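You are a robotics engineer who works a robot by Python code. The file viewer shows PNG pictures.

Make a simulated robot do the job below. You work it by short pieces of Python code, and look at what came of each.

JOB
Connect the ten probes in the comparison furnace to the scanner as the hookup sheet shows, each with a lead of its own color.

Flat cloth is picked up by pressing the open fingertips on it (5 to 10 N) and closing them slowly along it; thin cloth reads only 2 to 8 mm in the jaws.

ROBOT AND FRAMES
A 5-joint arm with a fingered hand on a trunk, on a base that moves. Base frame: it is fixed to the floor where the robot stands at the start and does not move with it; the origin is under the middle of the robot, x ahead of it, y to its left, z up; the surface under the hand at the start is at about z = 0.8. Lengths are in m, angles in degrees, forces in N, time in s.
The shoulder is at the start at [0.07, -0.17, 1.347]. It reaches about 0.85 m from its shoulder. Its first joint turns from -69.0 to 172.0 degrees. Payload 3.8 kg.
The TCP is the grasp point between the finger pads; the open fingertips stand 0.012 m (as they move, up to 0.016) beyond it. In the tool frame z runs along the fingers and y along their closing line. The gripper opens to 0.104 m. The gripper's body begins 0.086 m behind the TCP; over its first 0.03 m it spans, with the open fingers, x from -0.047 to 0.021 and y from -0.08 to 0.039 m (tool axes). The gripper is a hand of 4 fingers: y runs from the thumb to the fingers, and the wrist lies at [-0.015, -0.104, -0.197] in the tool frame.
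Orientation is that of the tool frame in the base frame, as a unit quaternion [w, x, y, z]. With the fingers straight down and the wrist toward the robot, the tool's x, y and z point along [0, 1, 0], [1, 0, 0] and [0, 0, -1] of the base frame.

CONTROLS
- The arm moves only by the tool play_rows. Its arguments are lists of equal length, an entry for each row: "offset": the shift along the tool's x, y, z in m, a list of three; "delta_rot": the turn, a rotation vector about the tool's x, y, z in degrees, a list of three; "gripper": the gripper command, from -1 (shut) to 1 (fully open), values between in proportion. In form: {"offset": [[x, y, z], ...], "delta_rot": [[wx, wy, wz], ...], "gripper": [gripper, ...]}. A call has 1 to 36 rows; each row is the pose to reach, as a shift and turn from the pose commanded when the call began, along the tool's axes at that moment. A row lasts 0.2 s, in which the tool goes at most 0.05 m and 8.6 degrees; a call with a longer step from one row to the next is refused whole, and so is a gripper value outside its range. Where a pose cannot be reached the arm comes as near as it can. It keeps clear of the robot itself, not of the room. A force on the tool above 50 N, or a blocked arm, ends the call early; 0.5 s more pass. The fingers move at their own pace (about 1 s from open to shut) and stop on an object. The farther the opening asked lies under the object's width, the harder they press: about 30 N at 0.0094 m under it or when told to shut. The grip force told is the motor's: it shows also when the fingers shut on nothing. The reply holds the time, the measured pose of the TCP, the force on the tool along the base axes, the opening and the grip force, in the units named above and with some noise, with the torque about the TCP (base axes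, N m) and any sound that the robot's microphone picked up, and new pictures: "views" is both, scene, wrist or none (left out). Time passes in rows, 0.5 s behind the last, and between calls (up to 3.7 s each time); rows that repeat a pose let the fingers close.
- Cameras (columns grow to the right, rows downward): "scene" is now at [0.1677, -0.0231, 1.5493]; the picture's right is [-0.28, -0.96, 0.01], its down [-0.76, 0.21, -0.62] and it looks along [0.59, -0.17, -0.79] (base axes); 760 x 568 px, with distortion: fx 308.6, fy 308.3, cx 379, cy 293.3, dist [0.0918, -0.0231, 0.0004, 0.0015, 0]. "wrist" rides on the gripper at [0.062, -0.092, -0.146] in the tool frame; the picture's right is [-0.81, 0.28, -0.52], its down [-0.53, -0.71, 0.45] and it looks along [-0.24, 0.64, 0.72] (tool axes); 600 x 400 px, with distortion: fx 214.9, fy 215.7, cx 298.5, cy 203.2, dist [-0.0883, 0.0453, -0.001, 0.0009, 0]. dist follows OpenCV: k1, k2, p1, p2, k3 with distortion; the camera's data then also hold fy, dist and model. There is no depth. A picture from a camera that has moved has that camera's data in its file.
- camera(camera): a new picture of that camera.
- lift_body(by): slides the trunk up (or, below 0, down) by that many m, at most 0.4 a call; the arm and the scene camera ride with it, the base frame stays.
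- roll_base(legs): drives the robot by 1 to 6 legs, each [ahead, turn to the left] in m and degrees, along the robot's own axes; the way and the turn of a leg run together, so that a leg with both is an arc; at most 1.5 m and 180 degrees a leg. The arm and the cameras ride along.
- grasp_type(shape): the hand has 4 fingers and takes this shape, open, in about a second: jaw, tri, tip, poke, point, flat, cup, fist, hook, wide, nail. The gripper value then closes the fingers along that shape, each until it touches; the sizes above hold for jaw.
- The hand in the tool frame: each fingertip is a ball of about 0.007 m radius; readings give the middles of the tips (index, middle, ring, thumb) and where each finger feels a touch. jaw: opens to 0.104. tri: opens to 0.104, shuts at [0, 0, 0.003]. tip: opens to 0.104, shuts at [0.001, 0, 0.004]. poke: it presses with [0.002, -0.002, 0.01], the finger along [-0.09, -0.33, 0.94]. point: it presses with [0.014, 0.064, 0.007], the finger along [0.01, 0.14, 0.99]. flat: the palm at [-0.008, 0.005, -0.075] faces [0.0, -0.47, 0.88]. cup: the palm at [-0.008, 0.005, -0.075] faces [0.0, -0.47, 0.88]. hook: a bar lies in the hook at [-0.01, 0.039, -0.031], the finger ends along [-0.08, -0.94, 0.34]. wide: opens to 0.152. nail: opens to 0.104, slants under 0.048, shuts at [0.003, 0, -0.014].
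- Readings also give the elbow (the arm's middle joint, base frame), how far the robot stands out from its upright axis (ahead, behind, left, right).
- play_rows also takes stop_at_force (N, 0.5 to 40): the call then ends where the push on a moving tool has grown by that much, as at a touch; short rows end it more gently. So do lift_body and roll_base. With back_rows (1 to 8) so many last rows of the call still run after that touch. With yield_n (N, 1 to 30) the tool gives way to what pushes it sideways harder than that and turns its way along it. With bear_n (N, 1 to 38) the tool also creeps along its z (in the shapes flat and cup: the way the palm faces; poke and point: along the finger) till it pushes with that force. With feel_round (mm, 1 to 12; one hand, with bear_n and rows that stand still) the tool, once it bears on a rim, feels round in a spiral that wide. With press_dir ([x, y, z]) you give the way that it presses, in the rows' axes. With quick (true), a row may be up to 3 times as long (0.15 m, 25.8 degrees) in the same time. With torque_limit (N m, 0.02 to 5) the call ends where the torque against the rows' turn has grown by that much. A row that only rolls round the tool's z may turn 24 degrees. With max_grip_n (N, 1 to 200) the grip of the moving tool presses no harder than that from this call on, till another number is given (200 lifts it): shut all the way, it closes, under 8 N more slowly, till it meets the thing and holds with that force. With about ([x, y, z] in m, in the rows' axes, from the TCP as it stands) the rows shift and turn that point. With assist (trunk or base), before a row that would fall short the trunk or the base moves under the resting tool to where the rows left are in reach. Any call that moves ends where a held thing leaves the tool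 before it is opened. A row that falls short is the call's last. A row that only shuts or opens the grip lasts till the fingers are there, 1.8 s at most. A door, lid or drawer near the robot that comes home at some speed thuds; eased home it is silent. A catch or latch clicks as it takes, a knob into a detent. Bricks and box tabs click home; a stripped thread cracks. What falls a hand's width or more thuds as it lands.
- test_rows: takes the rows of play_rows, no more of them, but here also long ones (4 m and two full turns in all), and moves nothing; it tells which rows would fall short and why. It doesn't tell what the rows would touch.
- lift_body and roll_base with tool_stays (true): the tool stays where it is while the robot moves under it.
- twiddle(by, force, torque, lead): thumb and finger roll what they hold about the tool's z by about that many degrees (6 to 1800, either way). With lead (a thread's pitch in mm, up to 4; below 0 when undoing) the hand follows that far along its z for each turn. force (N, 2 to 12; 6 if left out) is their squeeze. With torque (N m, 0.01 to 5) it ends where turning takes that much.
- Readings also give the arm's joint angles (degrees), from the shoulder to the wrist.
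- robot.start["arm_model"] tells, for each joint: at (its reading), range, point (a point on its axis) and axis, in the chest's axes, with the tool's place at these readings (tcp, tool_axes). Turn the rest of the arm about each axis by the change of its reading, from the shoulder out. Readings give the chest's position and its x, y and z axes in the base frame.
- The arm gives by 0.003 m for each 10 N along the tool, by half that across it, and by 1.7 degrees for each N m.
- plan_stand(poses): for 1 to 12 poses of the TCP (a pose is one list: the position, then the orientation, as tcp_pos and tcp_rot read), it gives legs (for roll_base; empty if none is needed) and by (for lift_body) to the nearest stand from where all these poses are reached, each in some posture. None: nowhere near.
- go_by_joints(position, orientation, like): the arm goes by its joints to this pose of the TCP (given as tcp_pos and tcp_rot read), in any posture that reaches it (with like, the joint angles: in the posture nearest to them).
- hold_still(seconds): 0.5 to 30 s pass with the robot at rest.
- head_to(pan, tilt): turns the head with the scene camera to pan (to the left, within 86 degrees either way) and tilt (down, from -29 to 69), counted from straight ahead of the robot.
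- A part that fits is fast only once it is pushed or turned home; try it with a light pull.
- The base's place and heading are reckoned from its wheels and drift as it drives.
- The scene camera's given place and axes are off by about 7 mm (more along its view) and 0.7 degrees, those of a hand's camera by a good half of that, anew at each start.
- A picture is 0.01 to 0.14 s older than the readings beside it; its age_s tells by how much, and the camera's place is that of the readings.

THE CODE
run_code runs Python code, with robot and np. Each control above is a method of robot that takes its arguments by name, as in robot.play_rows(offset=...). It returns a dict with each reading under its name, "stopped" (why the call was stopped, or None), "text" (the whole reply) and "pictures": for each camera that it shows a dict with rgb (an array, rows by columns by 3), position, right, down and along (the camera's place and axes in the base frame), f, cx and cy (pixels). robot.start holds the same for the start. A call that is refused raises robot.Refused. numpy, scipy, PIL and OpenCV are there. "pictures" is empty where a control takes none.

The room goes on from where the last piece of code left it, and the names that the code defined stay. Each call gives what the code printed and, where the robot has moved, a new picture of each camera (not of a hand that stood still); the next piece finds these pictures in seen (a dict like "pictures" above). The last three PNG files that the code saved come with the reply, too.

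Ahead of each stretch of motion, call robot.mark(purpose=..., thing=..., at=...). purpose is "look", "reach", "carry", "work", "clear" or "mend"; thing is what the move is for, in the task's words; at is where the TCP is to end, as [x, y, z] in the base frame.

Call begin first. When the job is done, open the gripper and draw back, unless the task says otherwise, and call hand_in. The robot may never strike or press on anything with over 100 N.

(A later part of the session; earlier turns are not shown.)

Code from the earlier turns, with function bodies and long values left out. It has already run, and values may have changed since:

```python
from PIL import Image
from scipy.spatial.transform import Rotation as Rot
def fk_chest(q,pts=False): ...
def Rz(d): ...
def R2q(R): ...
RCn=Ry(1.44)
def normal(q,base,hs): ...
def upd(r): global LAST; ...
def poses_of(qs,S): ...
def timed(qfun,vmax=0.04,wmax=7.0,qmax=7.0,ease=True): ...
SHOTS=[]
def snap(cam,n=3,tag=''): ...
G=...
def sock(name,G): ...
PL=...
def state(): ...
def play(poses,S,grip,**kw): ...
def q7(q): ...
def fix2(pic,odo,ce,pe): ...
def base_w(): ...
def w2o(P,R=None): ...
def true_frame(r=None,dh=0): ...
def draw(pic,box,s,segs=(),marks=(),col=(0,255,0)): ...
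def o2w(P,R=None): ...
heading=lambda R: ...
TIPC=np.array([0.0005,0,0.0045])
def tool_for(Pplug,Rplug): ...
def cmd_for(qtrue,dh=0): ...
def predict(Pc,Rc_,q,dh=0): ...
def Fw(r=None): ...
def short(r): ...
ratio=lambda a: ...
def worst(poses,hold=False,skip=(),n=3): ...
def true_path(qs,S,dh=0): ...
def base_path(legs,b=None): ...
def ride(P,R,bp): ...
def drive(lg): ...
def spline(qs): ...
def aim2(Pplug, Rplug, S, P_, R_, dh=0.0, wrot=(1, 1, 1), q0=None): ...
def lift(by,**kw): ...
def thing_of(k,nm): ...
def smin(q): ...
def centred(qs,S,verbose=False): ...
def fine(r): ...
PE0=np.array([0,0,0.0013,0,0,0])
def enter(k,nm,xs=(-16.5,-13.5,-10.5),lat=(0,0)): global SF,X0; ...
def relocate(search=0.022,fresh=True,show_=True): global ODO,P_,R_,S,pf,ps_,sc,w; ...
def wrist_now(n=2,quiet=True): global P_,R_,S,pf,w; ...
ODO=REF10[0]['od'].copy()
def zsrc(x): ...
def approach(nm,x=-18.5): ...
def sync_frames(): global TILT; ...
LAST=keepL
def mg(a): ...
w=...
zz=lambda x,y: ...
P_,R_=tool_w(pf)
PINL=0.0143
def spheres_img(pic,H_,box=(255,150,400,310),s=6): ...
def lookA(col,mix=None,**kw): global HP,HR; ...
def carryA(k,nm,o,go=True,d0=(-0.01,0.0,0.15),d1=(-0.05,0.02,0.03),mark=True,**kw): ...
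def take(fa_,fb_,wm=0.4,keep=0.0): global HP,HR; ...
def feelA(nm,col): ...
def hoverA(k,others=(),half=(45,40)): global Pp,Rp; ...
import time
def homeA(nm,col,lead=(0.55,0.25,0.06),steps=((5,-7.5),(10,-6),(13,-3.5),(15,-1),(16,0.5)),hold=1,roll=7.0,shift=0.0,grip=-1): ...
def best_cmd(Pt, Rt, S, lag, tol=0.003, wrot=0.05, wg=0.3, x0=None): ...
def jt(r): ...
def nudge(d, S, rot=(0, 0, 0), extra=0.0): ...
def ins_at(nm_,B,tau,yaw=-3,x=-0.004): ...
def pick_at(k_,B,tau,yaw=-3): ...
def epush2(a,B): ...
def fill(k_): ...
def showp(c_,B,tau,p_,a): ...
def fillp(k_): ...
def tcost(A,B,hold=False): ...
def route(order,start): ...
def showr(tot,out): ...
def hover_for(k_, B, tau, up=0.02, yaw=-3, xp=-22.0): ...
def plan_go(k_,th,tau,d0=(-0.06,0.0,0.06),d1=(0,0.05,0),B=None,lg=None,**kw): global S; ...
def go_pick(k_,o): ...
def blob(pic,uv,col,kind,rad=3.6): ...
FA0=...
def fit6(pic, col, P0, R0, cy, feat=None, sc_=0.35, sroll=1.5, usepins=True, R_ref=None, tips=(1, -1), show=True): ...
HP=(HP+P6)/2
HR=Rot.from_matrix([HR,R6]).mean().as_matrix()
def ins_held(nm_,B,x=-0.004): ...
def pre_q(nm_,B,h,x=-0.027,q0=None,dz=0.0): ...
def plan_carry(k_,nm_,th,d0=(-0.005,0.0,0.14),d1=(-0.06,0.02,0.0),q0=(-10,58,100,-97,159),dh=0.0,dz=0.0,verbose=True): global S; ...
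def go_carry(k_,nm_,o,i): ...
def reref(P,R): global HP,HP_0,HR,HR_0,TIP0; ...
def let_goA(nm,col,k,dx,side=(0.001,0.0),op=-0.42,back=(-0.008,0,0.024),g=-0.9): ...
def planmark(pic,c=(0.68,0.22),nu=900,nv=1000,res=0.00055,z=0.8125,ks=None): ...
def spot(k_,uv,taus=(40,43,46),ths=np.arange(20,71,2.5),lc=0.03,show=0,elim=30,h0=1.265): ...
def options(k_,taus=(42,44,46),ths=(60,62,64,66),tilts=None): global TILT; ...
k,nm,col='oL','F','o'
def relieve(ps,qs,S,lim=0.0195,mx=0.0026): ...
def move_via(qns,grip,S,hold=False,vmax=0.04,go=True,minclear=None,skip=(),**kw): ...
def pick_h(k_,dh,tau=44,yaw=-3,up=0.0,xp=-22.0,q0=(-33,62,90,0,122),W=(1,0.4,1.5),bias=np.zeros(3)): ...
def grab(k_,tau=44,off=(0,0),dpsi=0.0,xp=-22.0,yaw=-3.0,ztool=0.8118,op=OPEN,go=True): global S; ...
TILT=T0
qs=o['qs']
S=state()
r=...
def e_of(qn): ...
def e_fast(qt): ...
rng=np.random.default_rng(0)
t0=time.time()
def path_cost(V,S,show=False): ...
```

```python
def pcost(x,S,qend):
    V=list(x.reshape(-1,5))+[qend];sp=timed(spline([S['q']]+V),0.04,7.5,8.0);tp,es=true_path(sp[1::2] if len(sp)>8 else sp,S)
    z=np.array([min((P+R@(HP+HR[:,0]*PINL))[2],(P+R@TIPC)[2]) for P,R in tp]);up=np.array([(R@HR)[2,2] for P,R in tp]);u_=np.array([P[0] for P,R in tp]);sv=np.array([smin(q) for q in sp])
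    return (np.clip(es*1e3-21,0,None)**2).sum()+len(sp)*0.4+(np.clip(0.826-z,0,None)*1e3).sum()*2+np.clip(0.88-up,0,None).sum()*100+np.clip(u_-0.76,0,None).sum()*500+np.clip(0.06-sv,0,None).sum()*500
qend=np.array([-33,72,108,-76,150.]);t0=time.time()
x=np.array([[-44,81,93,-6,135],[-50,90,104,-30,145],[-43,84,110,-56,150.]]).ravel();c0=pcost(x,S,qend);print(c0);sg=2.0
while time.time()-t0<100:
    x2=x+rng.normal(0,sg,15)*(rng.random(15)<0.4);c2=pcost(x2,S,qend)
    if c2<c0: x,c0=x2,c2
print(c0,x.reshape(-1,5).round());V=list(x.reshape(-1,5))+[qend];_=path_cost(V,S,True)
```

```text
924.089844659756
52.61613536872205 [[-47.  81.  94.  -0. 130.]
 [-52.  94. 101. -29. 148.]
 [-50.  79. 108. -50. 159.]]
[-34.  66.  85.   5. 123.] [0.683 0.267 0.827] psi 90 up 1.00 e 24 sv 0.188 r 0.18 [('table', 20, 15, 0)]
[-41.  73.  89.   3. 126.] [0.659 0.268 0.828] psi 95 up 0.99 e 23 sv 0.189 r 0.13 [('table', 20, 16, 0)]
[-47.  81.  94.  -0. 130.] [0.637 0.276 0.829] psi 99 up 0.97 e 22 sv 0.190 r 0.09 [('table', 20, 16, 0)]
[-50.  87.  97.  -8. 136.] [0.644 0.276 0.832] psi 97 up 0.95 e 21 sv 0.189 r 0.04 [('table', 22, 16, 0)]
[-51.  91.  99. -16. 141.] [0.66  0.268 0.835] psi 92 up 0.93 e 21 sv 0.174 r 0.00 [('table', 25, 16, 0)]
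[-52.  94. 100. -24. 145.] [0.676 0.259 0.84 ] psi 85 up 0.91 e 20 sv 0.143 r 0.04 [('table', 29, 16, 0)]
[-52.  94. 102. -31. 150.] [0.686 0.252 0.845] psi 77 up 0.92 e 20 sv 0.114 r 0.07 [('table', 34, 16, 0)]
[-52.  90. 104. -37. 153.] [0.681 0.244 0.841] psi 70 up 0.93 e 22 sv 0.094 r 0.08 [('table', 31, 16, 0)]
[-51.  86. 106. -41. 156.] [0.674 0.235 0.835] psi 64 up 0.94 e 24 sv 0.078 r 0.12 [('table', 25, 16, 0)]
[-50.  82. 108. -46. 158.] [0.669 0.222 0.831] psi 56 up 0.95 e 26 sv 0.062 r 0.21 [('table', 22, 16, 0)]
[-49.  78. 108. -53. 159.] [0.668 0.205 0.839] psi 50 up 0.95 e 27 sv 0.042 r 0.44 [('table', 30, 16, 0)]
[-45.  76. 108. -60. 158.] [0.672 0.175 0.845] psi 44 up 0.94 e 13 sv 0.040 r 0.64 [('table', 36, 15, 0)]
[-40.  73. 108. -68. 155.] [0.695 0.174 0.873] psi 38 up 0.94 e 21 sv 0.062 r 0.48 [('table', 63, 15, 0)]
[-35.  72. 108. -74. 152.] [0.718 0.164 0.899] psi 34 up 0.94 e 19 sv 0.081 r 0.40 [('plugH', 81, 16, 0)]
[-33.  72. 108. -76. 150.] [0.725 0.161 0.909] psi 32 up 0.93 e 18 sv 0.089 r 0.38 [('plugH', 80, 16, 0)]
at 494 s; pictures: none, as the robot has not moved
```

```python
print({k_:np.round(v_,3).tolist() for k_,v_ in PL.items()})
sc=snap('scene',4);pc=fix2(sc,ODO,None,PE0);planmark(pc,c=(0.68,0.05),nu=800,nv=1400,res=0.0006,z=0.803).save('a.png')
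Image.fromarray(draw(pc,(320,180,520,320),7,[])).save('b.png')
```

```text
{'k1L': [0.761, 0.301, 87.387], 'y1L': [0.816, 0.417, 87.059], 'p1L': [0.724, 0.23, 73.227], 'oL': [0.691, 0.254, 86.916], 'p2L': [0.652, 0.024, 88.0], 'k2L': [0.624, 0.353, 90.0], 'y2L': [0.591, 0.399, 87.174], 'y3L': [0.57, 0.264, 79.856], 'b1L': [0.485, 0.287, 90.428], 'b2L': [0.422, 0.088, 80.422], 'y1R': [0.81, -0.313, -90.317], 'k1R': [0.751, -0.439, -99.128], 'p1R': [0.786, -0.347, 7.655], 'oR': [0.689, -0.512, -87.387], 'p2R': [0.66, -0.465, -94.2], 'k2R': [0.637, -0.376, -82.467], 'y2R': [0.601, -0.284, -89.59], 'y3R': [0.559, -0.468, -77.743], 'b1R': [0.511, -0.447, -87.039], 'b2R': [0.462, -0.621, -88.899], 'b2X': [0.427, 0.086, 82.919]}
at 494 s; pictures: a.png, b.png
```

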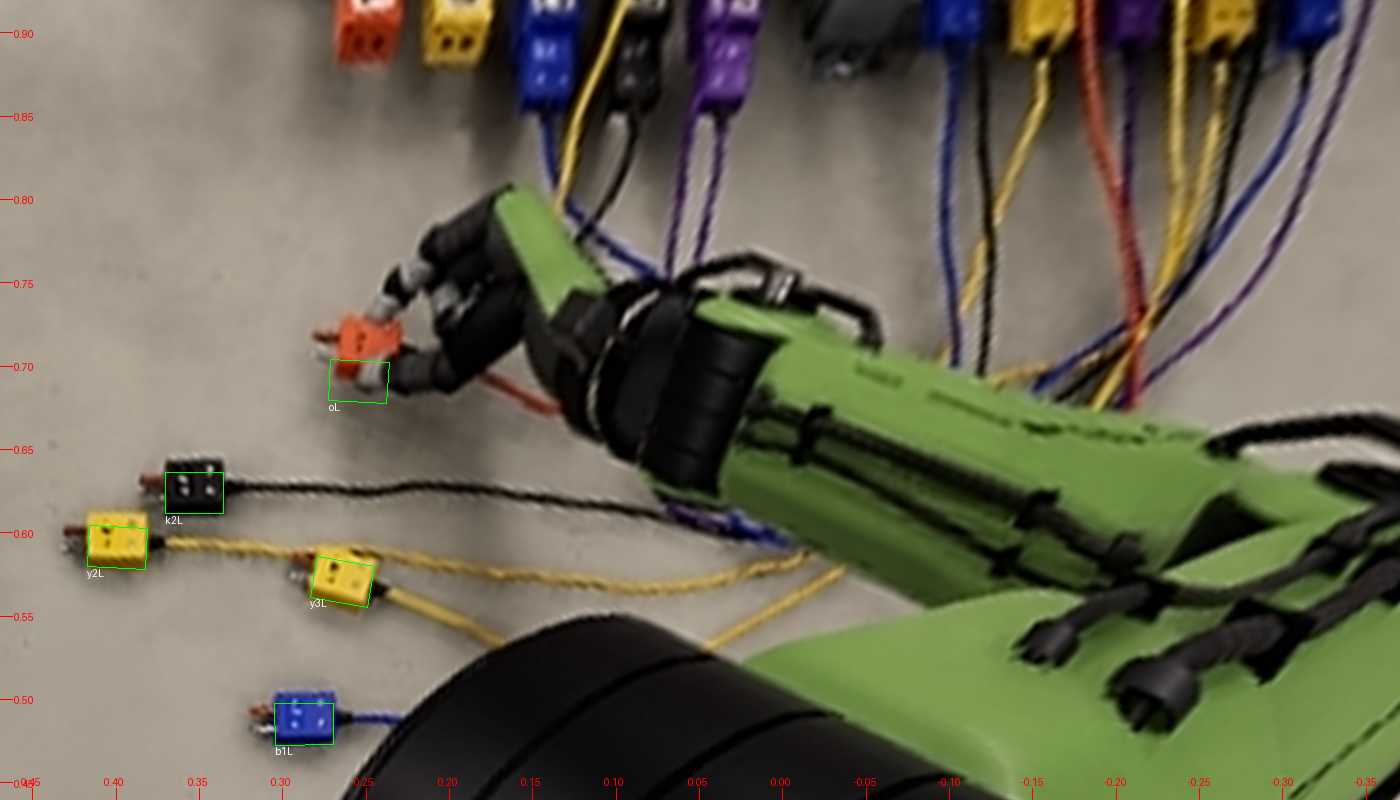

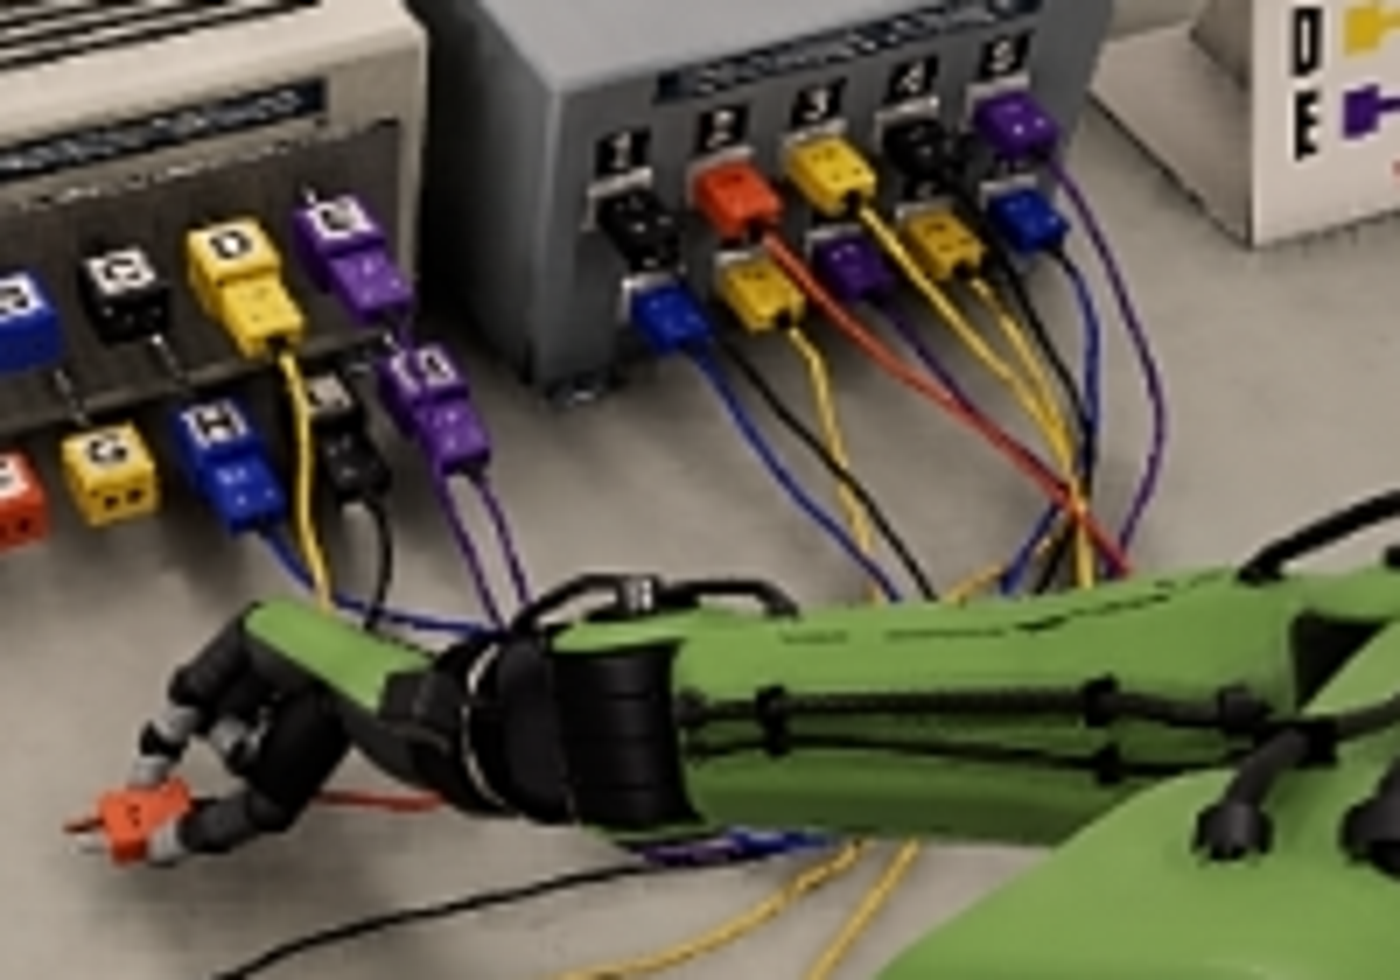

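```python
S=state();wrist_now(2,True);bp=base_path([[0,8.0]]);print(worst(ride(P_,R_,bp),True))
r=drive([[0.0,8.0]]);relocate();sync_frames();print(LAST['finger_force'],LAST.get('touch'))
```

```text
[('table', 20, 15, 0), ('plugH', 82, 2, 0), ('plugL', 102, 10, 0)]
drove [[0.0, 8.0]] None tilt [0.71 0.97] F [-0.1 -0.3 -0.1]
loc ['A,F,G,******', 'A,B,F,G,'] rms 0.08 pe [[-0.0, -0.0, 0.3, -0.0, -0.0, 0.0], [0.0, 0.0, -1.4, 0.0, 0.0, -0.0]] base [ 0.03   0.379 46.132]
tool [0.6998 0.3399 0.833 ] model-seen [ 0.4 -3.4 -1.5] hs 1.286 base off wheels [-0.002 -0.     0.252]
frame offsets [[0.4, -2.3, 0.1], [-0.6, -2.1, 1.7]]
30.0 [[0.0005, 0.0123, 0.003], None, None, [0.0006, -0.0124, 0.0016]]
at 495 s; pictures: scene, wrist, b.png
```

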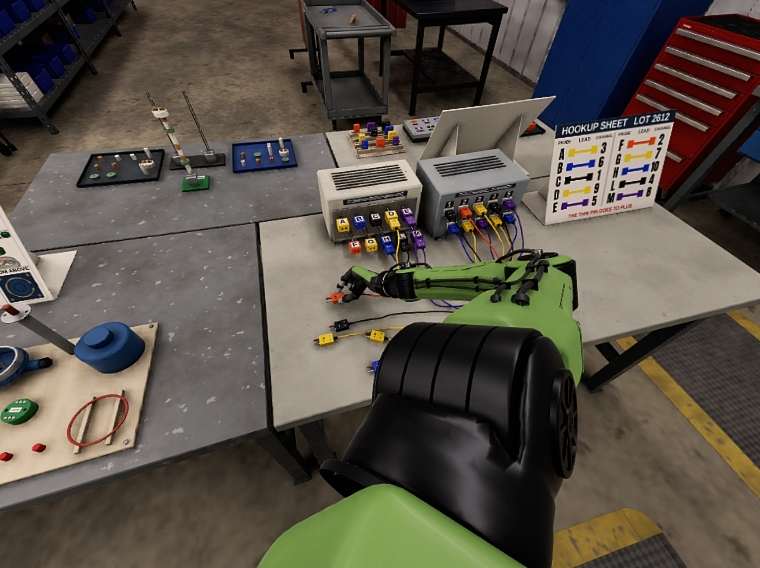

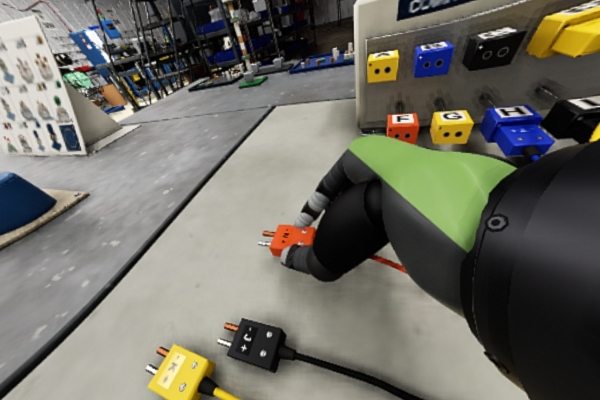

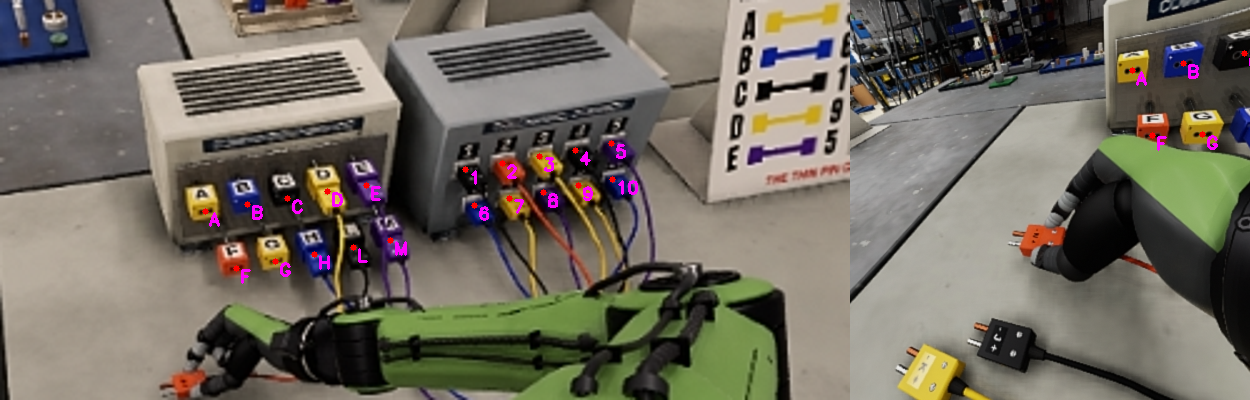

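```python
T0=TILT.copy();TILT=np.array([1.55,0.45]);b=base_w()
print(' | '.join('%d: h %.3f e %.0f/%.0f m %.0f'%(th,a['h'],a['ep']*1e3,epush2(a,(b[0],b[1],th)),mg(a)) for th in (52,53,54,55,56,57) for a in ins_held(nm,(b[0],b[1],th))));TILT=T0
o=plan_carry(k,nm,54.3,dh=-0.06,d0=(0,-0.02,0.10),d1=(-0.06,0.02,0.0),q0=(-2,58,92,-100,158))
```

```text
53: h 1.200 e 4/12 m 14 | 54: h 1.218 e 4/12 m 12 | 55: h 1.234 e 5/13 m 10 | 56: h 1.249 e 6/13 m 8 | 57: h 1.263 e 6/13 m 6
pre q [ -8.  57.  87. -96. 165.] e 11 [-1.7 -1.2 -0.7] min sv 0.053
0 [-33.  66.  84.   2. 124.] now [0.702 0.359 0.831] psi 95 [('table', 24, 15, 0)] | swing [('table', 24, 15, 0)] | after [0.698 0.455 0.831] [('table', 24, 15, 0)] e 21
1 [-36.  71.  89.  -6. 128.] now [0.707 0.358 0.839] psi 93 [('table', 31, 16, 0)] | swing [('table', 31, 16, 0)] | after [0.703 0.454 0.839] [('table', 31, 16, 0)] e 21
2 [-38.  74.  92. -13. 131.] now [0.712 0.355 0.843] psi 90 [('table', 35, 16, 0)] | swing [('table', 35, 16, 0)] | after [0.709 0.452 0.843] [('table', 35, 16, 0)] e 21
3 [-39.  76.  95. -21. 134.] now [0.719 0.35  0.847] psi 85 [('table', 38, 15, 0)] | swing [('table', 38, 15, 0)] | after [0.716 0.448 0.847] [('table', 38, 15, 0)] e 20
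4 [-39.  76.  97. -28. 137.] now [0.726 0.342 0.85 ] psi 80 [('table', 41, 15, 0)] | swing [('table', 41, 15, 0)] | after [0.724 0.442 0.85 ] [('table', 41, 15, 0)] e 20
5 [-39.  76.  99. -36. 139.] now [0.733 0.332 0.855] psi 73 [('table', 46, 15, 0)] | swing [('table', 46, 15, 0)] | after [0.733 0.432 0.855] [('table', 46, 15, 0)] e 21
6 [-38.  75. 101. -44. 142.] now [0.739 0.318 0.861] psi 66 [('table', 52, 15, 0)] | swing [('table', 52, 15, 0)] | after [0.741 0.419 0.861] [('table', 52, 15, 0)] e 20
7 [-37.  73. 102. -51. 144.] now [0.742 0.3   0.869] psi 58 [('table', 59, 15, 0)] | swing [('table', 59, 15, 0)] | after [0.746 0.402 0.869] [('table', 59, 15, 0)] e 18
8 [-35.  72. 103. -58. 146.] now [0.734 0.276 0.87 ] psi 53 [('table', 60, 15, 0)] | swing [('table', 60, 15, 0)] | after [0.742 0.378 0.87 ] [('table', 60, 15, 0)] e 5
9 [-34.  71. 103. -64. 148.] now [0.744 0.259 0.881] psi 46 [('table', 71, 15, 0)] | swing [('table', 71, 15, 0)] | after [0.753 0.362 0.881] [('table', 71, 15, 0)] e 9
10 [-32.  69. 103. -71. 150.] now [0.745 0.234 0.883] psi 38 [('plugH', 72, 0, 0)] | swing [('plugH', 72, 0, 0)] | after [0.759 0.337 0.883] [('table', 74, 15, 0)] e 2
11 [-30.  68. 102. -77. 152.] now [0.752 0.217 0.891] psi 30 [('plugH', 66, 16, 0)] | swing [('plugH', 66, 16, 0)] | after [0.767 0.321 0.891] [('table', 82, 15, 0)] e 4
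12 [-27.  66. 101. -82. 154.] now [0.756 0.2   0.896] psi 23 [('plugH', 57, 16, 0)] | swing [('plugH', 57, 16, 0)] | after [0.774 0.305 0.896] [('probeF', 75, 16, 0)] e 6
13 [-24.  64.  99. -86. 155.] now [0.761 0.185 0.9  ] psi 16 [('plugH', 52, 16, 0)] | swing [('plugH', 52, 16, 0)] | after [0.781 0.291 0.9  ] [('probeF', 67, 16, 0)] e 7
14 [-20.  62.  96. -89. 157.] now [0.767 0.171 0.903] psi 10 [('plugH', 50, 15, 0)] | swing [('plugH', 50, 15, 0)] | after [0.789 0.278 0.903] [('probeF', 61, 16, 0)] e 9
15 [-16.  60.  93. -92. 159.] now [0.774 0.161 0.904] psi 3 [('plugH', 48, 15, 0)] | swing [('plugH', 48, 15, 0)] | after [0.798 0.269 0.904] [('probeF', 56, 16, 0)] e 10
16 [-11.  58.  88. -93. 160.] now [0.784 0.152 0.904] psi -3 [('plugD', 42, 16, 0)] | swing [('plugD', 42, 16, 0)] | after [0.809 0.261 0.904] [('probeF', 50, 15, 0)] e 12
17 [ -7.  57.  85. -94. 162.] now [0.792 0.147 0.904] psi -7 [('plugD', 34, 15, 0)] | swing [('plugD', 34, 15, 0)] | after [0.817 0.258 0.904] [('probeF', 46, 15, 0)] e 13
18 [ -5.  57.  83. -94. 162.] now [0.796 0.146 0.904] psi -9 [('plugD', 30, 15, 0)] | swing [('plugD', 30, 15, 0)] | after [0.821 0.257 0.904] [('probeF', 44, 15, 0)] e 13
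at 495 s; pictures: scene, wrist
```

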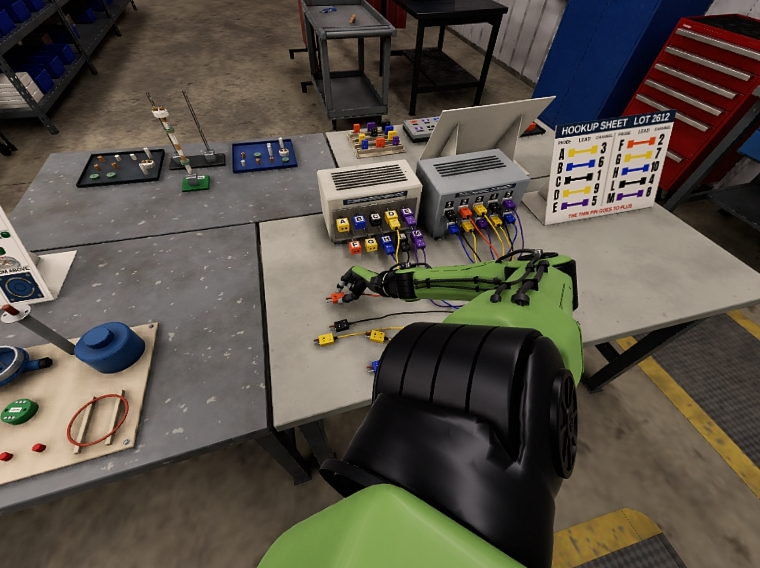

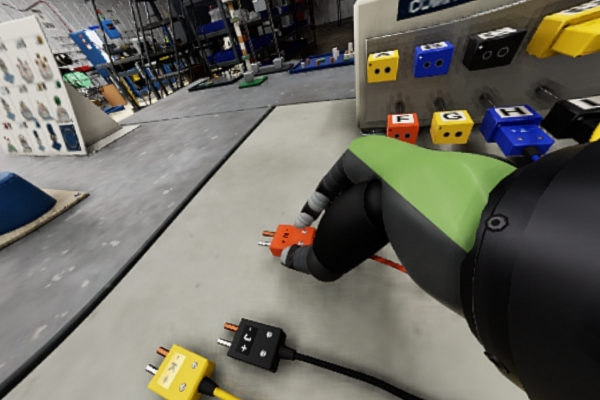

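```python
def move_via(qns,grip,S,hold=False,vmax=0.04,go=True,minclear=None,skip=(),emax=0.0228,**kw):
    qs=timed(spline([S['q']]+list(qns)),vmax,7.5,8.0);tp,es=true_path(qs,S);wv=worst(tp,hold,skip);ps,f,bd=centred(qs,S)
    rt=[ratio(dict(n=normal(q,(0,0,0),1.3)[0])) for q in qs]
    print('path rows',len(qs),'offset',(es*1e3).round().astype(int).tolist(),'min ratio %.2f'%min(rt),'min sv %.3f'%min(smin(q) for q in qs),bd,'clear',wv,f or '')
    if f or not go or es.max()>emax or (minclear is not None and wv[0][1]<minclear): print('NOT RUN');return None
    r=play(ps,S,grip,**kw);short(r);return r
def go_carry(k_,nm_,o,i,g=-1,mark=True):
    if mark: robot.mark(purpose='carry',thing=thing_of(k_,nm_),at=w2o(tool_for(*sock(nm_,G))[0]).tolist())
    qs=o['qs'];r=move_via([qs[j] for j in sorted({*range(2,i-1,3),i})],g,S,hold=True,minclear=8,skip=('table',))
    if not fine(r): return False
    print(r.get('touch'),r['fingertips'][0],r['fingertips'][3])
    if r['finger_force']<5 or np.linalg.norm(Fw(r))>4: return False
    r=drive(o['lg'])
    if r['stopped']: return False
    relocate();sync_frames();return True
if go_carry(k,nm,o,13,mark=False):
    T=LAST['touch'];cy=(np.array(T[0])+T[3])/2;print(T);P6,R6=fit6(w,col,HP,HR,cy)
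```

```text
path rows 15 offset [21, 21, 21, 20, 21, 21, 20, 18, 5, 9, 2, 4, 6, 7, 7] min ratio 0.15 min sv 0.052 centres [0.8, 1.2, 0.8, 1.6, -1.6, -1.6] clear [('plugH', 52, 16, 14), ('plugD', 74, 16, 14), ('plugL', 78, 16, 14)] 
t 498.4 F [-0.7  0.7  0. ] now [-0.7  0.7  0. ] T [-0.01, 0.02, 0.02] tilt [0.72 0.99] w 0.0191 30.2 [-27.3  66.1 103.3 -88.5 159.6] []
[[0.0006, 0.0132, 0.0026], None, None, [-0.0001, -0.0128, 0.0023]] [-0.0001, 0.0176, 0.0049] [0.0005, -0.017, 0.0019]
drove [[0.0, 8.168]] None tilt [1.32 0.62] F [-0.7 -0.7 -1.3]
loc ['A,*****', 'A,B,G,*'] rms 0.07 pe [[-0.3, -0.2, -0.0, -0.1, 0.0, -0.0], [0.3, 0.2, 0.8, 0.1, -0.0, -0.0]] base [ 0.034  0.375 54.124]
tool [0.7616 0.2827 0.9137] model-seen [-1.2 -3.3 -1.8] hs 1.286 base off wheels [0.003 0.001 0.048]
frame offsets [[0.4, -2.4, 0.1], [1.7, 1.2, 1.3]]
[[0.0005, 0.0126, 0.0028], None, None, [-0.0001, -0.0115, 0.0019]]
fit6 [ 0.1  0.5  0.1  0.6 -0.8 -2.3] sd [0.3 0.4 0.8 1.4 1.2 0.8] touch centre [-21.9   0.4   3.5] tau 45.1 pin tip [23.2 -0.5 30.5] cost 26.9 [-0.2 -0.2 -0.2  0.1  0.6  0.1  0.3 -3.6]
at 500 s; pictures: scene, wrist, b.png, a.png
```

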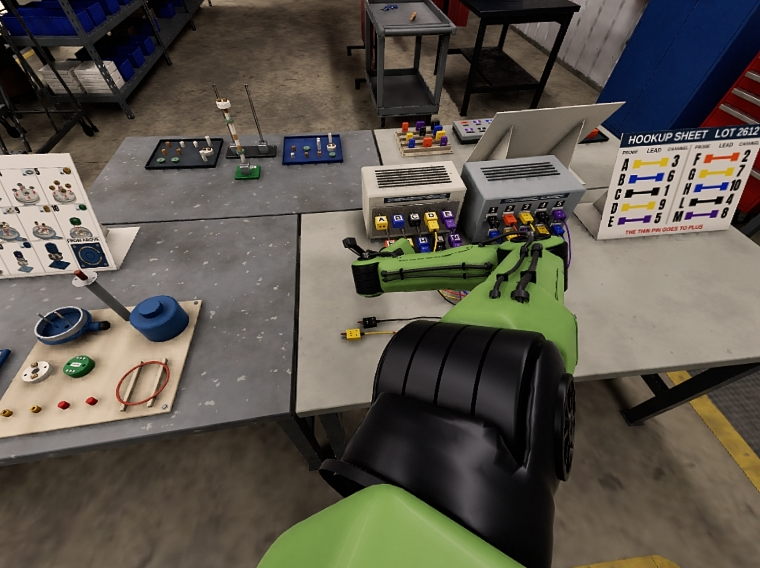

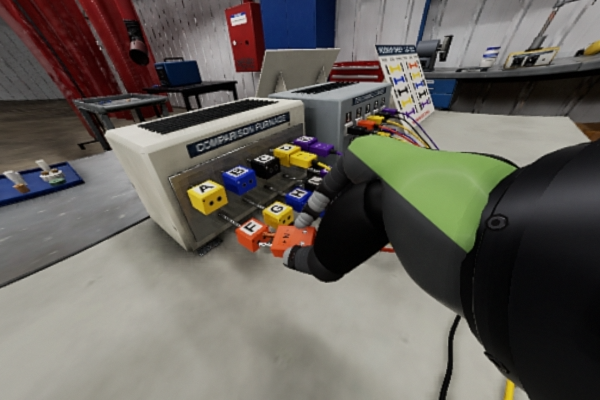

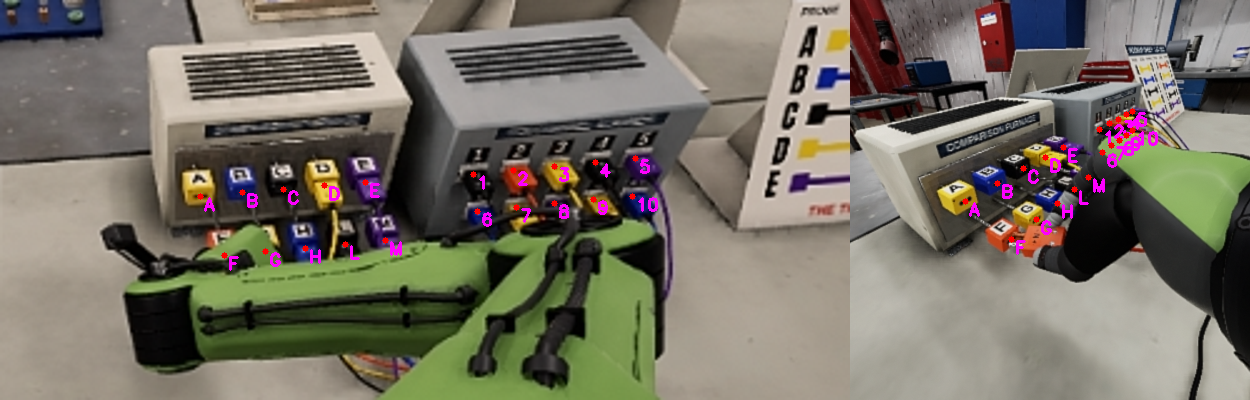

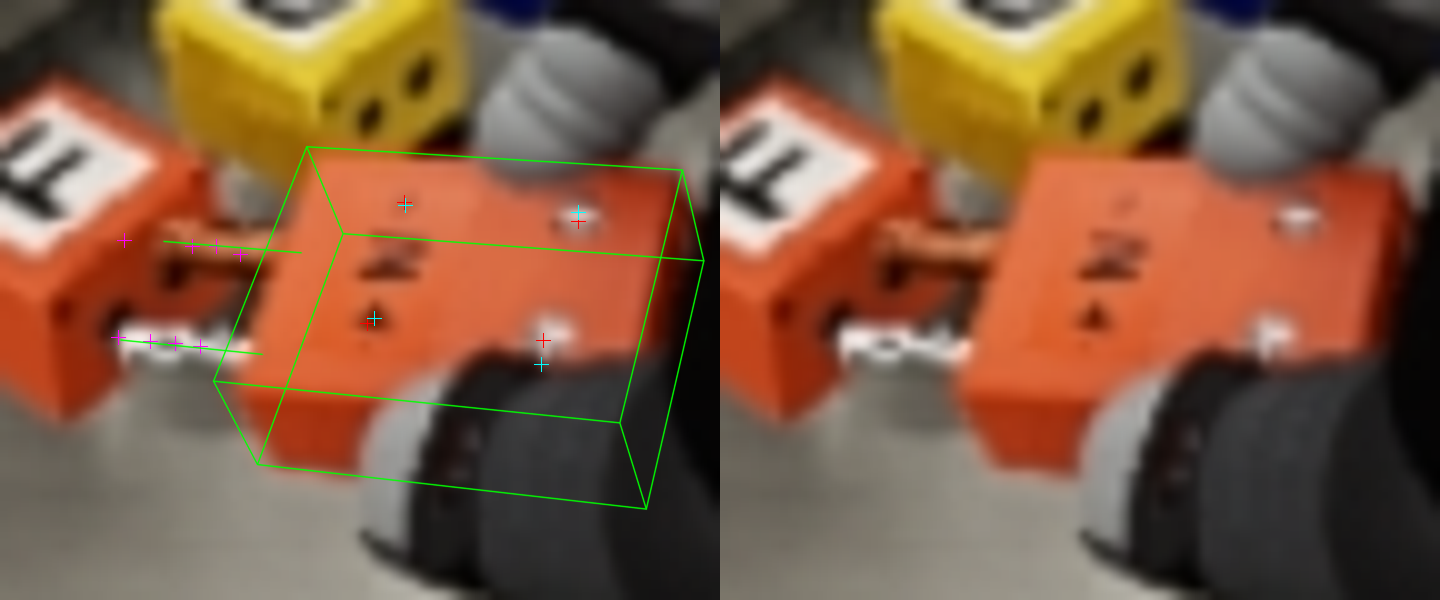

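```python
_blob1=blob
def blob(pic,uv,col,kind,rad=3.6):
    if col=='o' and kind[0]=='s':
        x=pic['rgb'].astype(float);c=np.array(uv,float)
        for it in range(5):
            i0,j0=int(round(c[0])),int(round(c[1]));X,Y=np.meshgrid(np.arange(i0-6,i0+7),np.arange(j0-6,j0+7));d=np.hypot(X-c[0],Y-c[1]);pt=x[np.clip(Y,0,399),np.clip(X,0,599)]
            s_=pt[...,2]+pt[...,1];a=np.clip(s_-np.median(s_[(d>2.8)&(d<4.8)]),0,None);a=np.sqrt(np.clip(a-0.2*a[d<2.2].max(),0,None))*np.clip((3.4-d)/0.8,0,1)
            if a.sum()<=0: return None
            c=np.array([(a*X).sum(),(a*Y).sum()])/a.sum()
        return c
    return _blob1(pic,uv,col,kind,rad)
ws=[s_ for s_ in SHOTS[-14:] if s_['cam']=='wrist' and s_['read']['finger_force']>25];fits=[]
for s_ in ws:
    T=s_['read']['touch'];fits.append(fit6(s_,col,HP,HR,np.array([0.0003,0.0003,0.0023]),show=s_ is ws[-1],tips=(1,) if s_ is ws[-1] else (1,-1)))
FA=dict(FA0);reref(np.mean([f_[0] for f_ in fits],0),Rot.from_matrix([f_[1] for f_ in fits]).mean().as_matrix());print(((HP+HR[:,0]*PINL)*1e3).round(1))
O,Rs=sock(nm,G)
q,dh,e=aim2(O+Rs[:,0]*-0.006,Rs,S,P_,R_,None,q0=[-2,58,92,-100,158]);print(q.round(),'dh %.3f'%dh,e.round(1),'e %.0f'%(cmd_for(q,dh)[1]*1e3))
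```

```text
fit6 [ 0.2  0.7  0.3  1.2 -0.6 -1. ] sd [0.2 0.4 0.5 1.2 0.8 0.5] touch centre [-21.9   0.4   3.4] tau 45.3 pin tip [23.3 -1.5 30.4] cost 6.5 [-0.2  0.5  0.8 -0.3  0.  -0.  -0.3  0.2]
fit6 [ 0.1  0.7  0.7 -0.2 -0.2 -1.6] sd [0.2 0.4 0.6 1.  1.  0.6] touch centre [-21.8   0.4   3. ] tau 45.7 pin tip [23.4 -1.1 30.2] cost 4.6 [-0.1  0.5  0.5  1.  -0.3 -0.3 -0.2 -0.3]
fit6 [ 0.7  0.7  0.7  1.9 -1.2 -2.6] sd [0.3 0.3 0.5 1.2 0.9 0.6] touch centre [-22.4   0.4   3. ] tau 44.7 pin tip [24.2 -0.6 30.3] cost 12.7 [-0.1  0.5  0.4 -3.9 -0.2 -0.  -0.2  0.1]
fit6 [-0.5  0.5  0.7  1.4 -2.  -0.9] sd [0.3 0.5 0.7 1.4 1.1 0.7] touch centre [-21.3   0.6   3. ] tau 44.0 pin tip [23.8 -1.4 29.2] cost 5.9 [-0.1 -0.2 -0.2  0.4]
[23.7 -1.1 30. ]
[ -5.  57.  85. -94. 161.] dh -0.057 [0. 0. 0.] e 11
at 500 s; pictures: a.png
```

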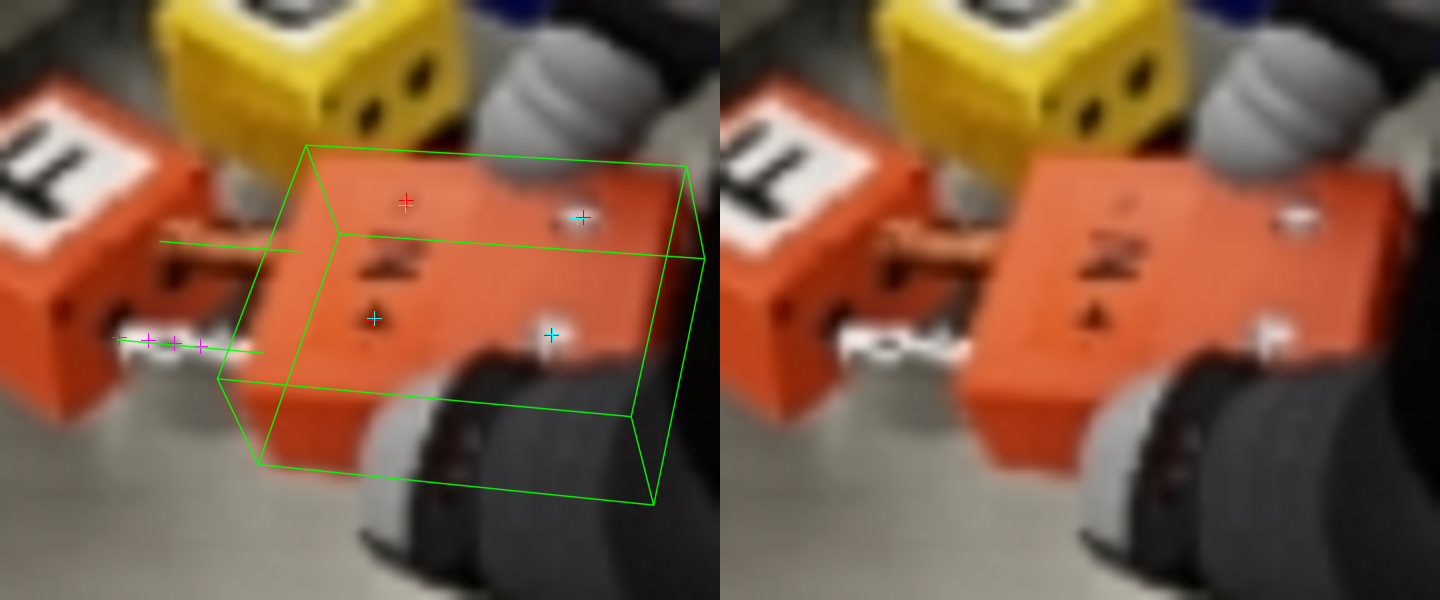

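```python
print(worst([(P_+[0,0,dh*t],R_) for t in np.linspace(0,1,5)],True))
r=lift(dh);short(r);wrist_now(3,False)
q,dh2,e=aim2(O+Rs[:,0]*-0.006,Rs,S,P_,R_,None,q0=q);print(q.round(),'dh %.3f'%dh2,'e %.0f'%(cmd_for(q,dh2)[1]*1e3))
q2,_,e=aim2(O+Rs@np.array([-0.026,-0.001,0]),Rs,S,P_,R_,0.,q0=q);print(q2.round(),e.round(1))
o=dict(qn=cmd_for(q2,0)[0],dh=0,lg=None)
r=carryA(k,nm,o,go=True,d0=(0.01,-0.03,0.0),d1=(-0.04,0.0,0.0),mark=False)
if r is not None: fa_,fb_=lookA(col);print(zsrc(w))
```

```text
[('table', 41, 3, 4), ('probeF', 51, 16, 4), ('probeG', 76, 0, 4)]
t 501.0 F [ 0.2 -0.6 -0.9] now [ 0.2 -0.6 -0.9] T [-0.01, 0.02, -0.03] tilt [1.3 0.6] w 0.019 29.9 [-26.7  66.2 105.2 -90.9 158.7] []
loc ['A,B,F,G,*'] rms 0.06 pe [[-0.8, 0.1, 0.4, 0.1, 0.0, -0.1]] base [ 0.034  0.376 54.083]
[ -5.  57.  85. -94. 160.] dh -0.003 e 9
[ -9.  57.  89. -96. 163.] [-0.6 -0.4 -0.2]
min sv 0.159 table [40. 39. 38. 37. 38.] 37 e max 8
path rows 6 offset [3, 4, 5, 6, 7, 8] min ratio 0.35 min sv 0.160  clear [('probeF', 10, 15, 5), ('probeG', 24, 16, 5), ('rodF', 40, 15, 5)] 
t 503.3 F [-0.3 -0.8  0. ] now [-0.3 -0.8  0. ] T [0.02, 0.01, -0.02] tilt [1.31 0.62] w 0.019 30.2 [ -8.2  57.   88.7 -96.3 163.2] []
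loc ['A,B,C,F,G,'] rms 0.06 pe [[-0.5, -0.1, 0.1, 0.0, -0.0, -0.0]] base [ 0.033  0.376 54.054]
heldA: change [ 0.1 -0.  -0.2 -0.  -0.2  0.4] tau 44.7 pin tip [23.7 -1.  30.3] res {'s+': [-0.0, 0.1], 's-': [0.2, -0.1], '+': [-0.2, -0.0], '-': [0.0, 0.1]} 
heldA +pins: change [ 0.  -0.1 -0.3 -0.3  0.6 -0.5] tau 45.6 pin tip [23.2 -0.4 30.7] res {'s+': [-0.1, 0.1], 's-': [0.3, -0.1], '+': [-0.2, -0.1], '-': [0.3, -0.0]} [-0.1 -0.  -0.4  0.  -0.1  0.  -0.1  1.6]
  old pin tips [-9.7 -2.9  0.3] deg [-0.5 -0.7 -0.1]
  marks pin tips [-9.4 -3.1  0.1] deg [-0.7 -0.9  0. ]
  pins pin tips [-9.6 -3.7 -0.5] deg [-1.  -0.1 -0.9]
F [-0.3 -0.8  0. ] [[0.0001, 0.0135, 0.0027], None, None, [-0.0002, -0.0119, 0.0014]] 30.2
[0.8511 0.8515 0.8514 1.2361]
at 503 s; pictures: scene, wrist, a.png
```

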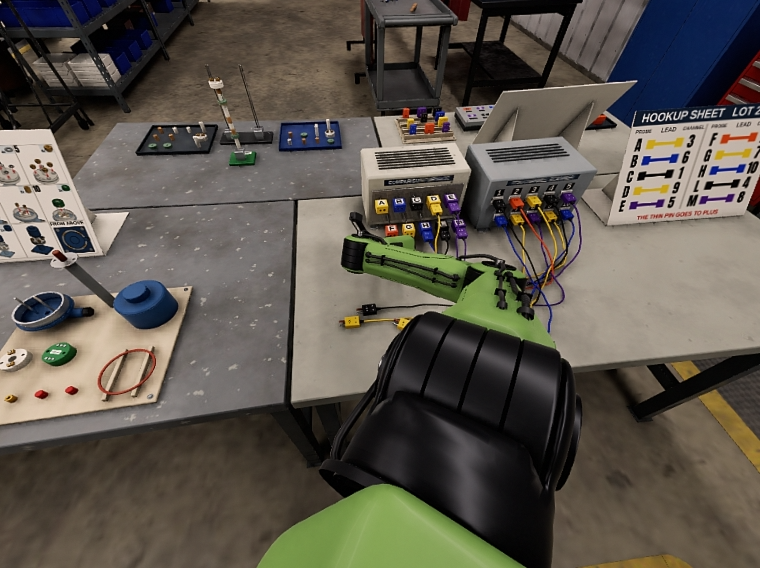

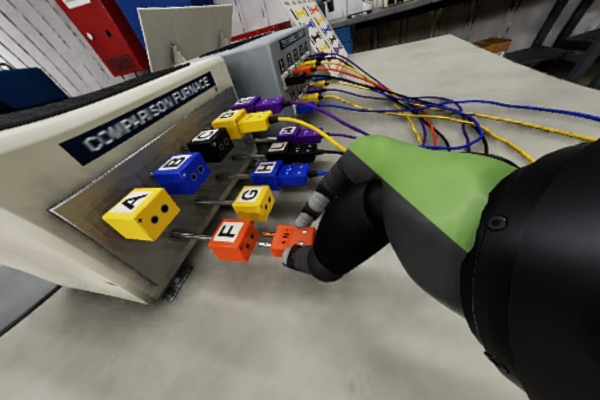

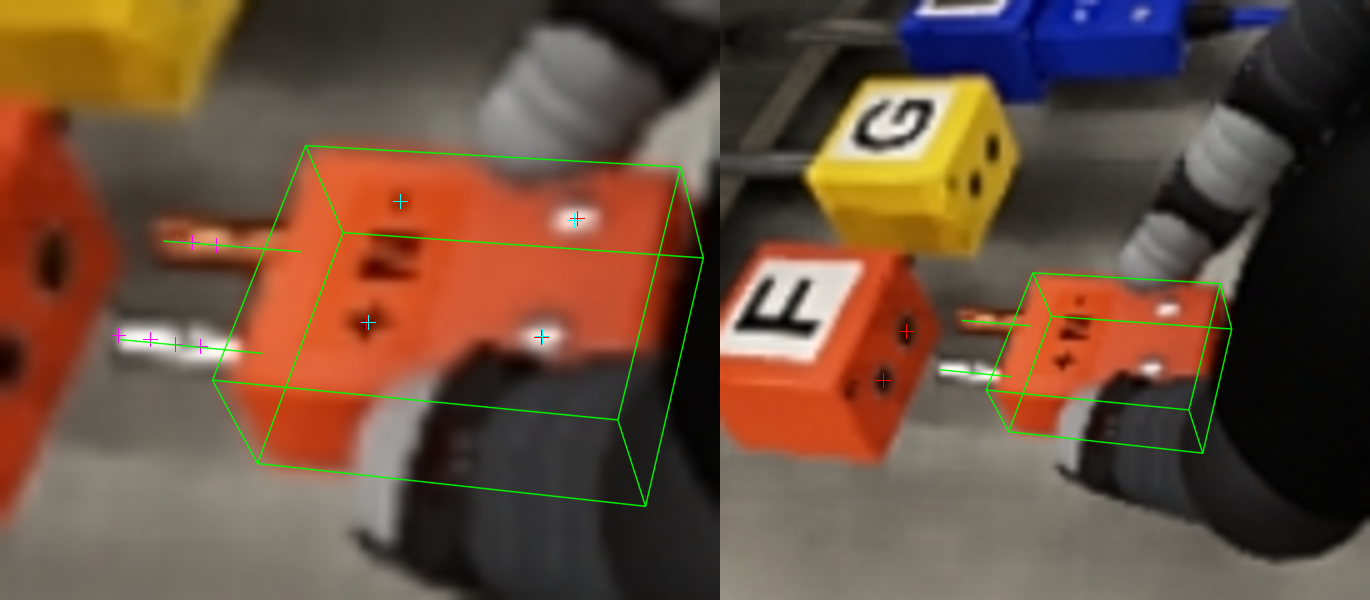

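```python
take(fa_,fb_,keep=0.5)
r=approach(nm,x=-18.3)
if r is not None:
    wrist_now(3,False);fa_,fb_=lookA(col);print(zsrc(w),'gap',(Rz(ODO[2])@(S['P']-np.array(LAST['tcp_pos']))*1e3).round(1))
    P6,R6=fit6(w,col,HP,HR,np.array([0.0003,0.0003,0.0023]),show=False);print('fit6 pins',((P_+R_@(P6+R6[:,0]*PINL)-O)*1e3).round(1))
```

```text
turn left [-0.3 -0.2 -0.1] [-0.3 -0.2 -0.1] e 8 
t 504.1 F [-0.5 -0.3  0.2] now [-0.5 -0.3  0.2] T [0.02, -0.03, 0.0] tilt [1.31 0.59] w 0.019 29.9 [ -6.5  56.6  87.5 -95.9 161.4] []
loc ['A,B,C,F,G,'] rms 0.05 pe [[0.3, 0.7, 0.2, 0.1, -0.0, 0.0]] base [ 0.033  0.376 54.054]
heldA: change [ 0.1 -0.  -0.2 -0.  -0.2  0.4] tau 44.7 pin tip [23.7 -1.  30.3] res {'s+': [-0.0, 0.1], 's-': [0.1, -0.1], '+': [-0.2, -0.0], '-': [0.0, 0.1]} 
heldA +pins: change [ 0.2 -0.  -0.3 -0.  -1.2  0.5] tau 43.8 pin tip [24.1 -1.  30. ] res {'s+': [0.0, 0.1], 's-': [0.2, -0.1], '+': [-0.3, -0.1], '-': [-0.0, -0.0]} [-0.1 -0.1 -0.3  0.5 -0.   0.1  0.  -1.8]
  old pin tips [-4.5  0.1  0. ] deg [-0.6  0.1 -0.3]
  marks pin tips [-4.4  0.3  0.1] deg [-0.6 -0.3  0. ]
  pins pin tips [-4.3  0.3  0.6] deg [-0.6 -1.2  0.1]
F [-0.5 -0.3  0.2] [[-0.0002, 0.0127, 0.0024], None, None, [0.0007, -0.0115, 0.0022]] 29.9
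[0.8514 0.8517 0.8523 1.2361] gap [-4.1 -6.3  3.6]
fit6 [ 0.   0.1  0.1  0.  -1.5  0.5] sd [0.3 0.4 0.6 1.  1.1 0.7] touch centre [-22.    0.5   3.2] tau 43.6 pin tip [24.3 -1.3 29.6] cost 5.4 [-0.2 -0.1 -0.3  0.6 -0.   0.1  0.  -1.6]
fit6 pins [-4.4  0.6  1.1]
at 504 s; pictures: scene, wrist, a.png
```

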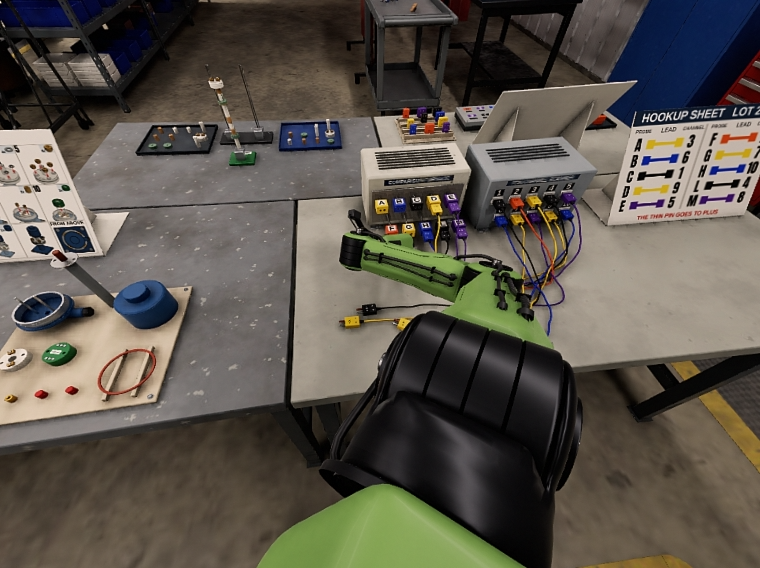

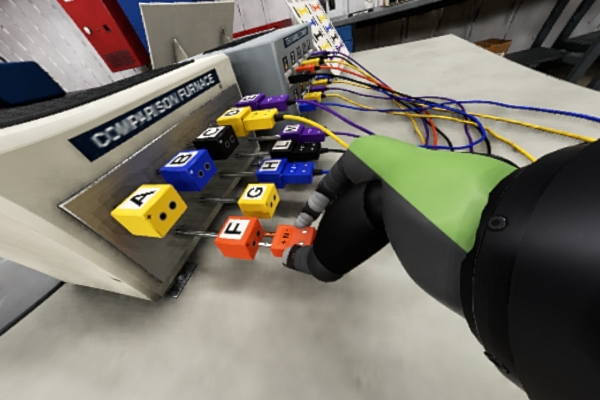

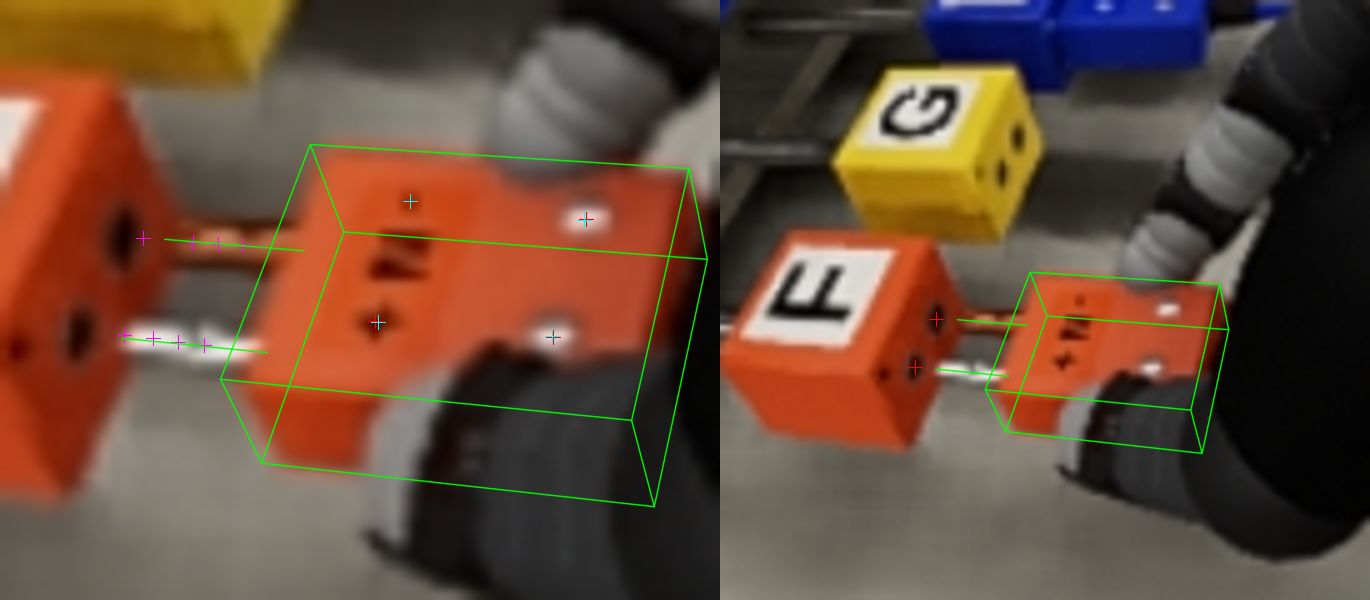

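```python
take(fa_,fb_,keep=0.4)
ok=enter(k,nm,xs=(-16,-13.3,-10.3),lat=(0.1,-0.1));print(ok)
fa_,fb_=lookA(col,tips=());t=np.array(LAST['fingertips']);print('tips in socket frame',((P_+t[[0,3]]@R_.T-O)*1e3).round(1).tolist(),'gap',(Rz(ODO[2])@(S['P']-np.array(LAST['tcp_pos']))*1e3).round(1))
```

```text
turn left [-0.5 -0.3 -0.2] [-0.2 -0.2 -0.1] e 8 
t 505.0 F [-2.  -1.5  0.1] now [-2.  -1.5  0.1] T [-0.03, 0.02, -0.04] tilt [1.3  0.58] w 0.0191 30.2 [ -5.   56.3  85.7 -94.8 160.4] []
face [-12.2   1.3   0.3] F [-2.  -1.5  0.1]
True
heldA: change [ 0.2  0.1 -1.2 -0.1 -0.1  0.2] tau 44.8 pin tip [23.2 -0.  31.2] res {'s+': [0.1, 0.0], 's-': [0.0, -0.1], '+': [-0.2, -0.0], '-': [0.1, 0.1]} 
heldA +pins: change [ 0.2  0.1 -1.2 -0.1 -0.1  0.2] tau 44.8 pin tip [23.2 -0.  31.2] res {'s+': [0.1, 0.0], 's-': [0.0, -0.1], '+': [-0.2, -0.0], '-': [0.1, 0.1]} 
  old pin tips [2.1 1.3 0.3] deg [-0.1 -0.2  0.1]
  marks pin tips [ 2.3  0.4 -0.8] deg [-0.1  0.  -0.3]
  pins pin tips [ 2.3  0.4 -0.8] deg [-0.1  0.  -0.3]
F [-2.  -1.5  0.1] [[-0.0007, 0.0135, 0.0023], None, None, [0.0003, -0.0117, 0.0016]] 30.2
tips in socket frame [[-33.6, -15.5, 1.9], [-33.3, 17.9, 3.0]] gap [-3.4 -7.5  3.2]
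at 505 s; pictures: scene, wrist, a.png
```

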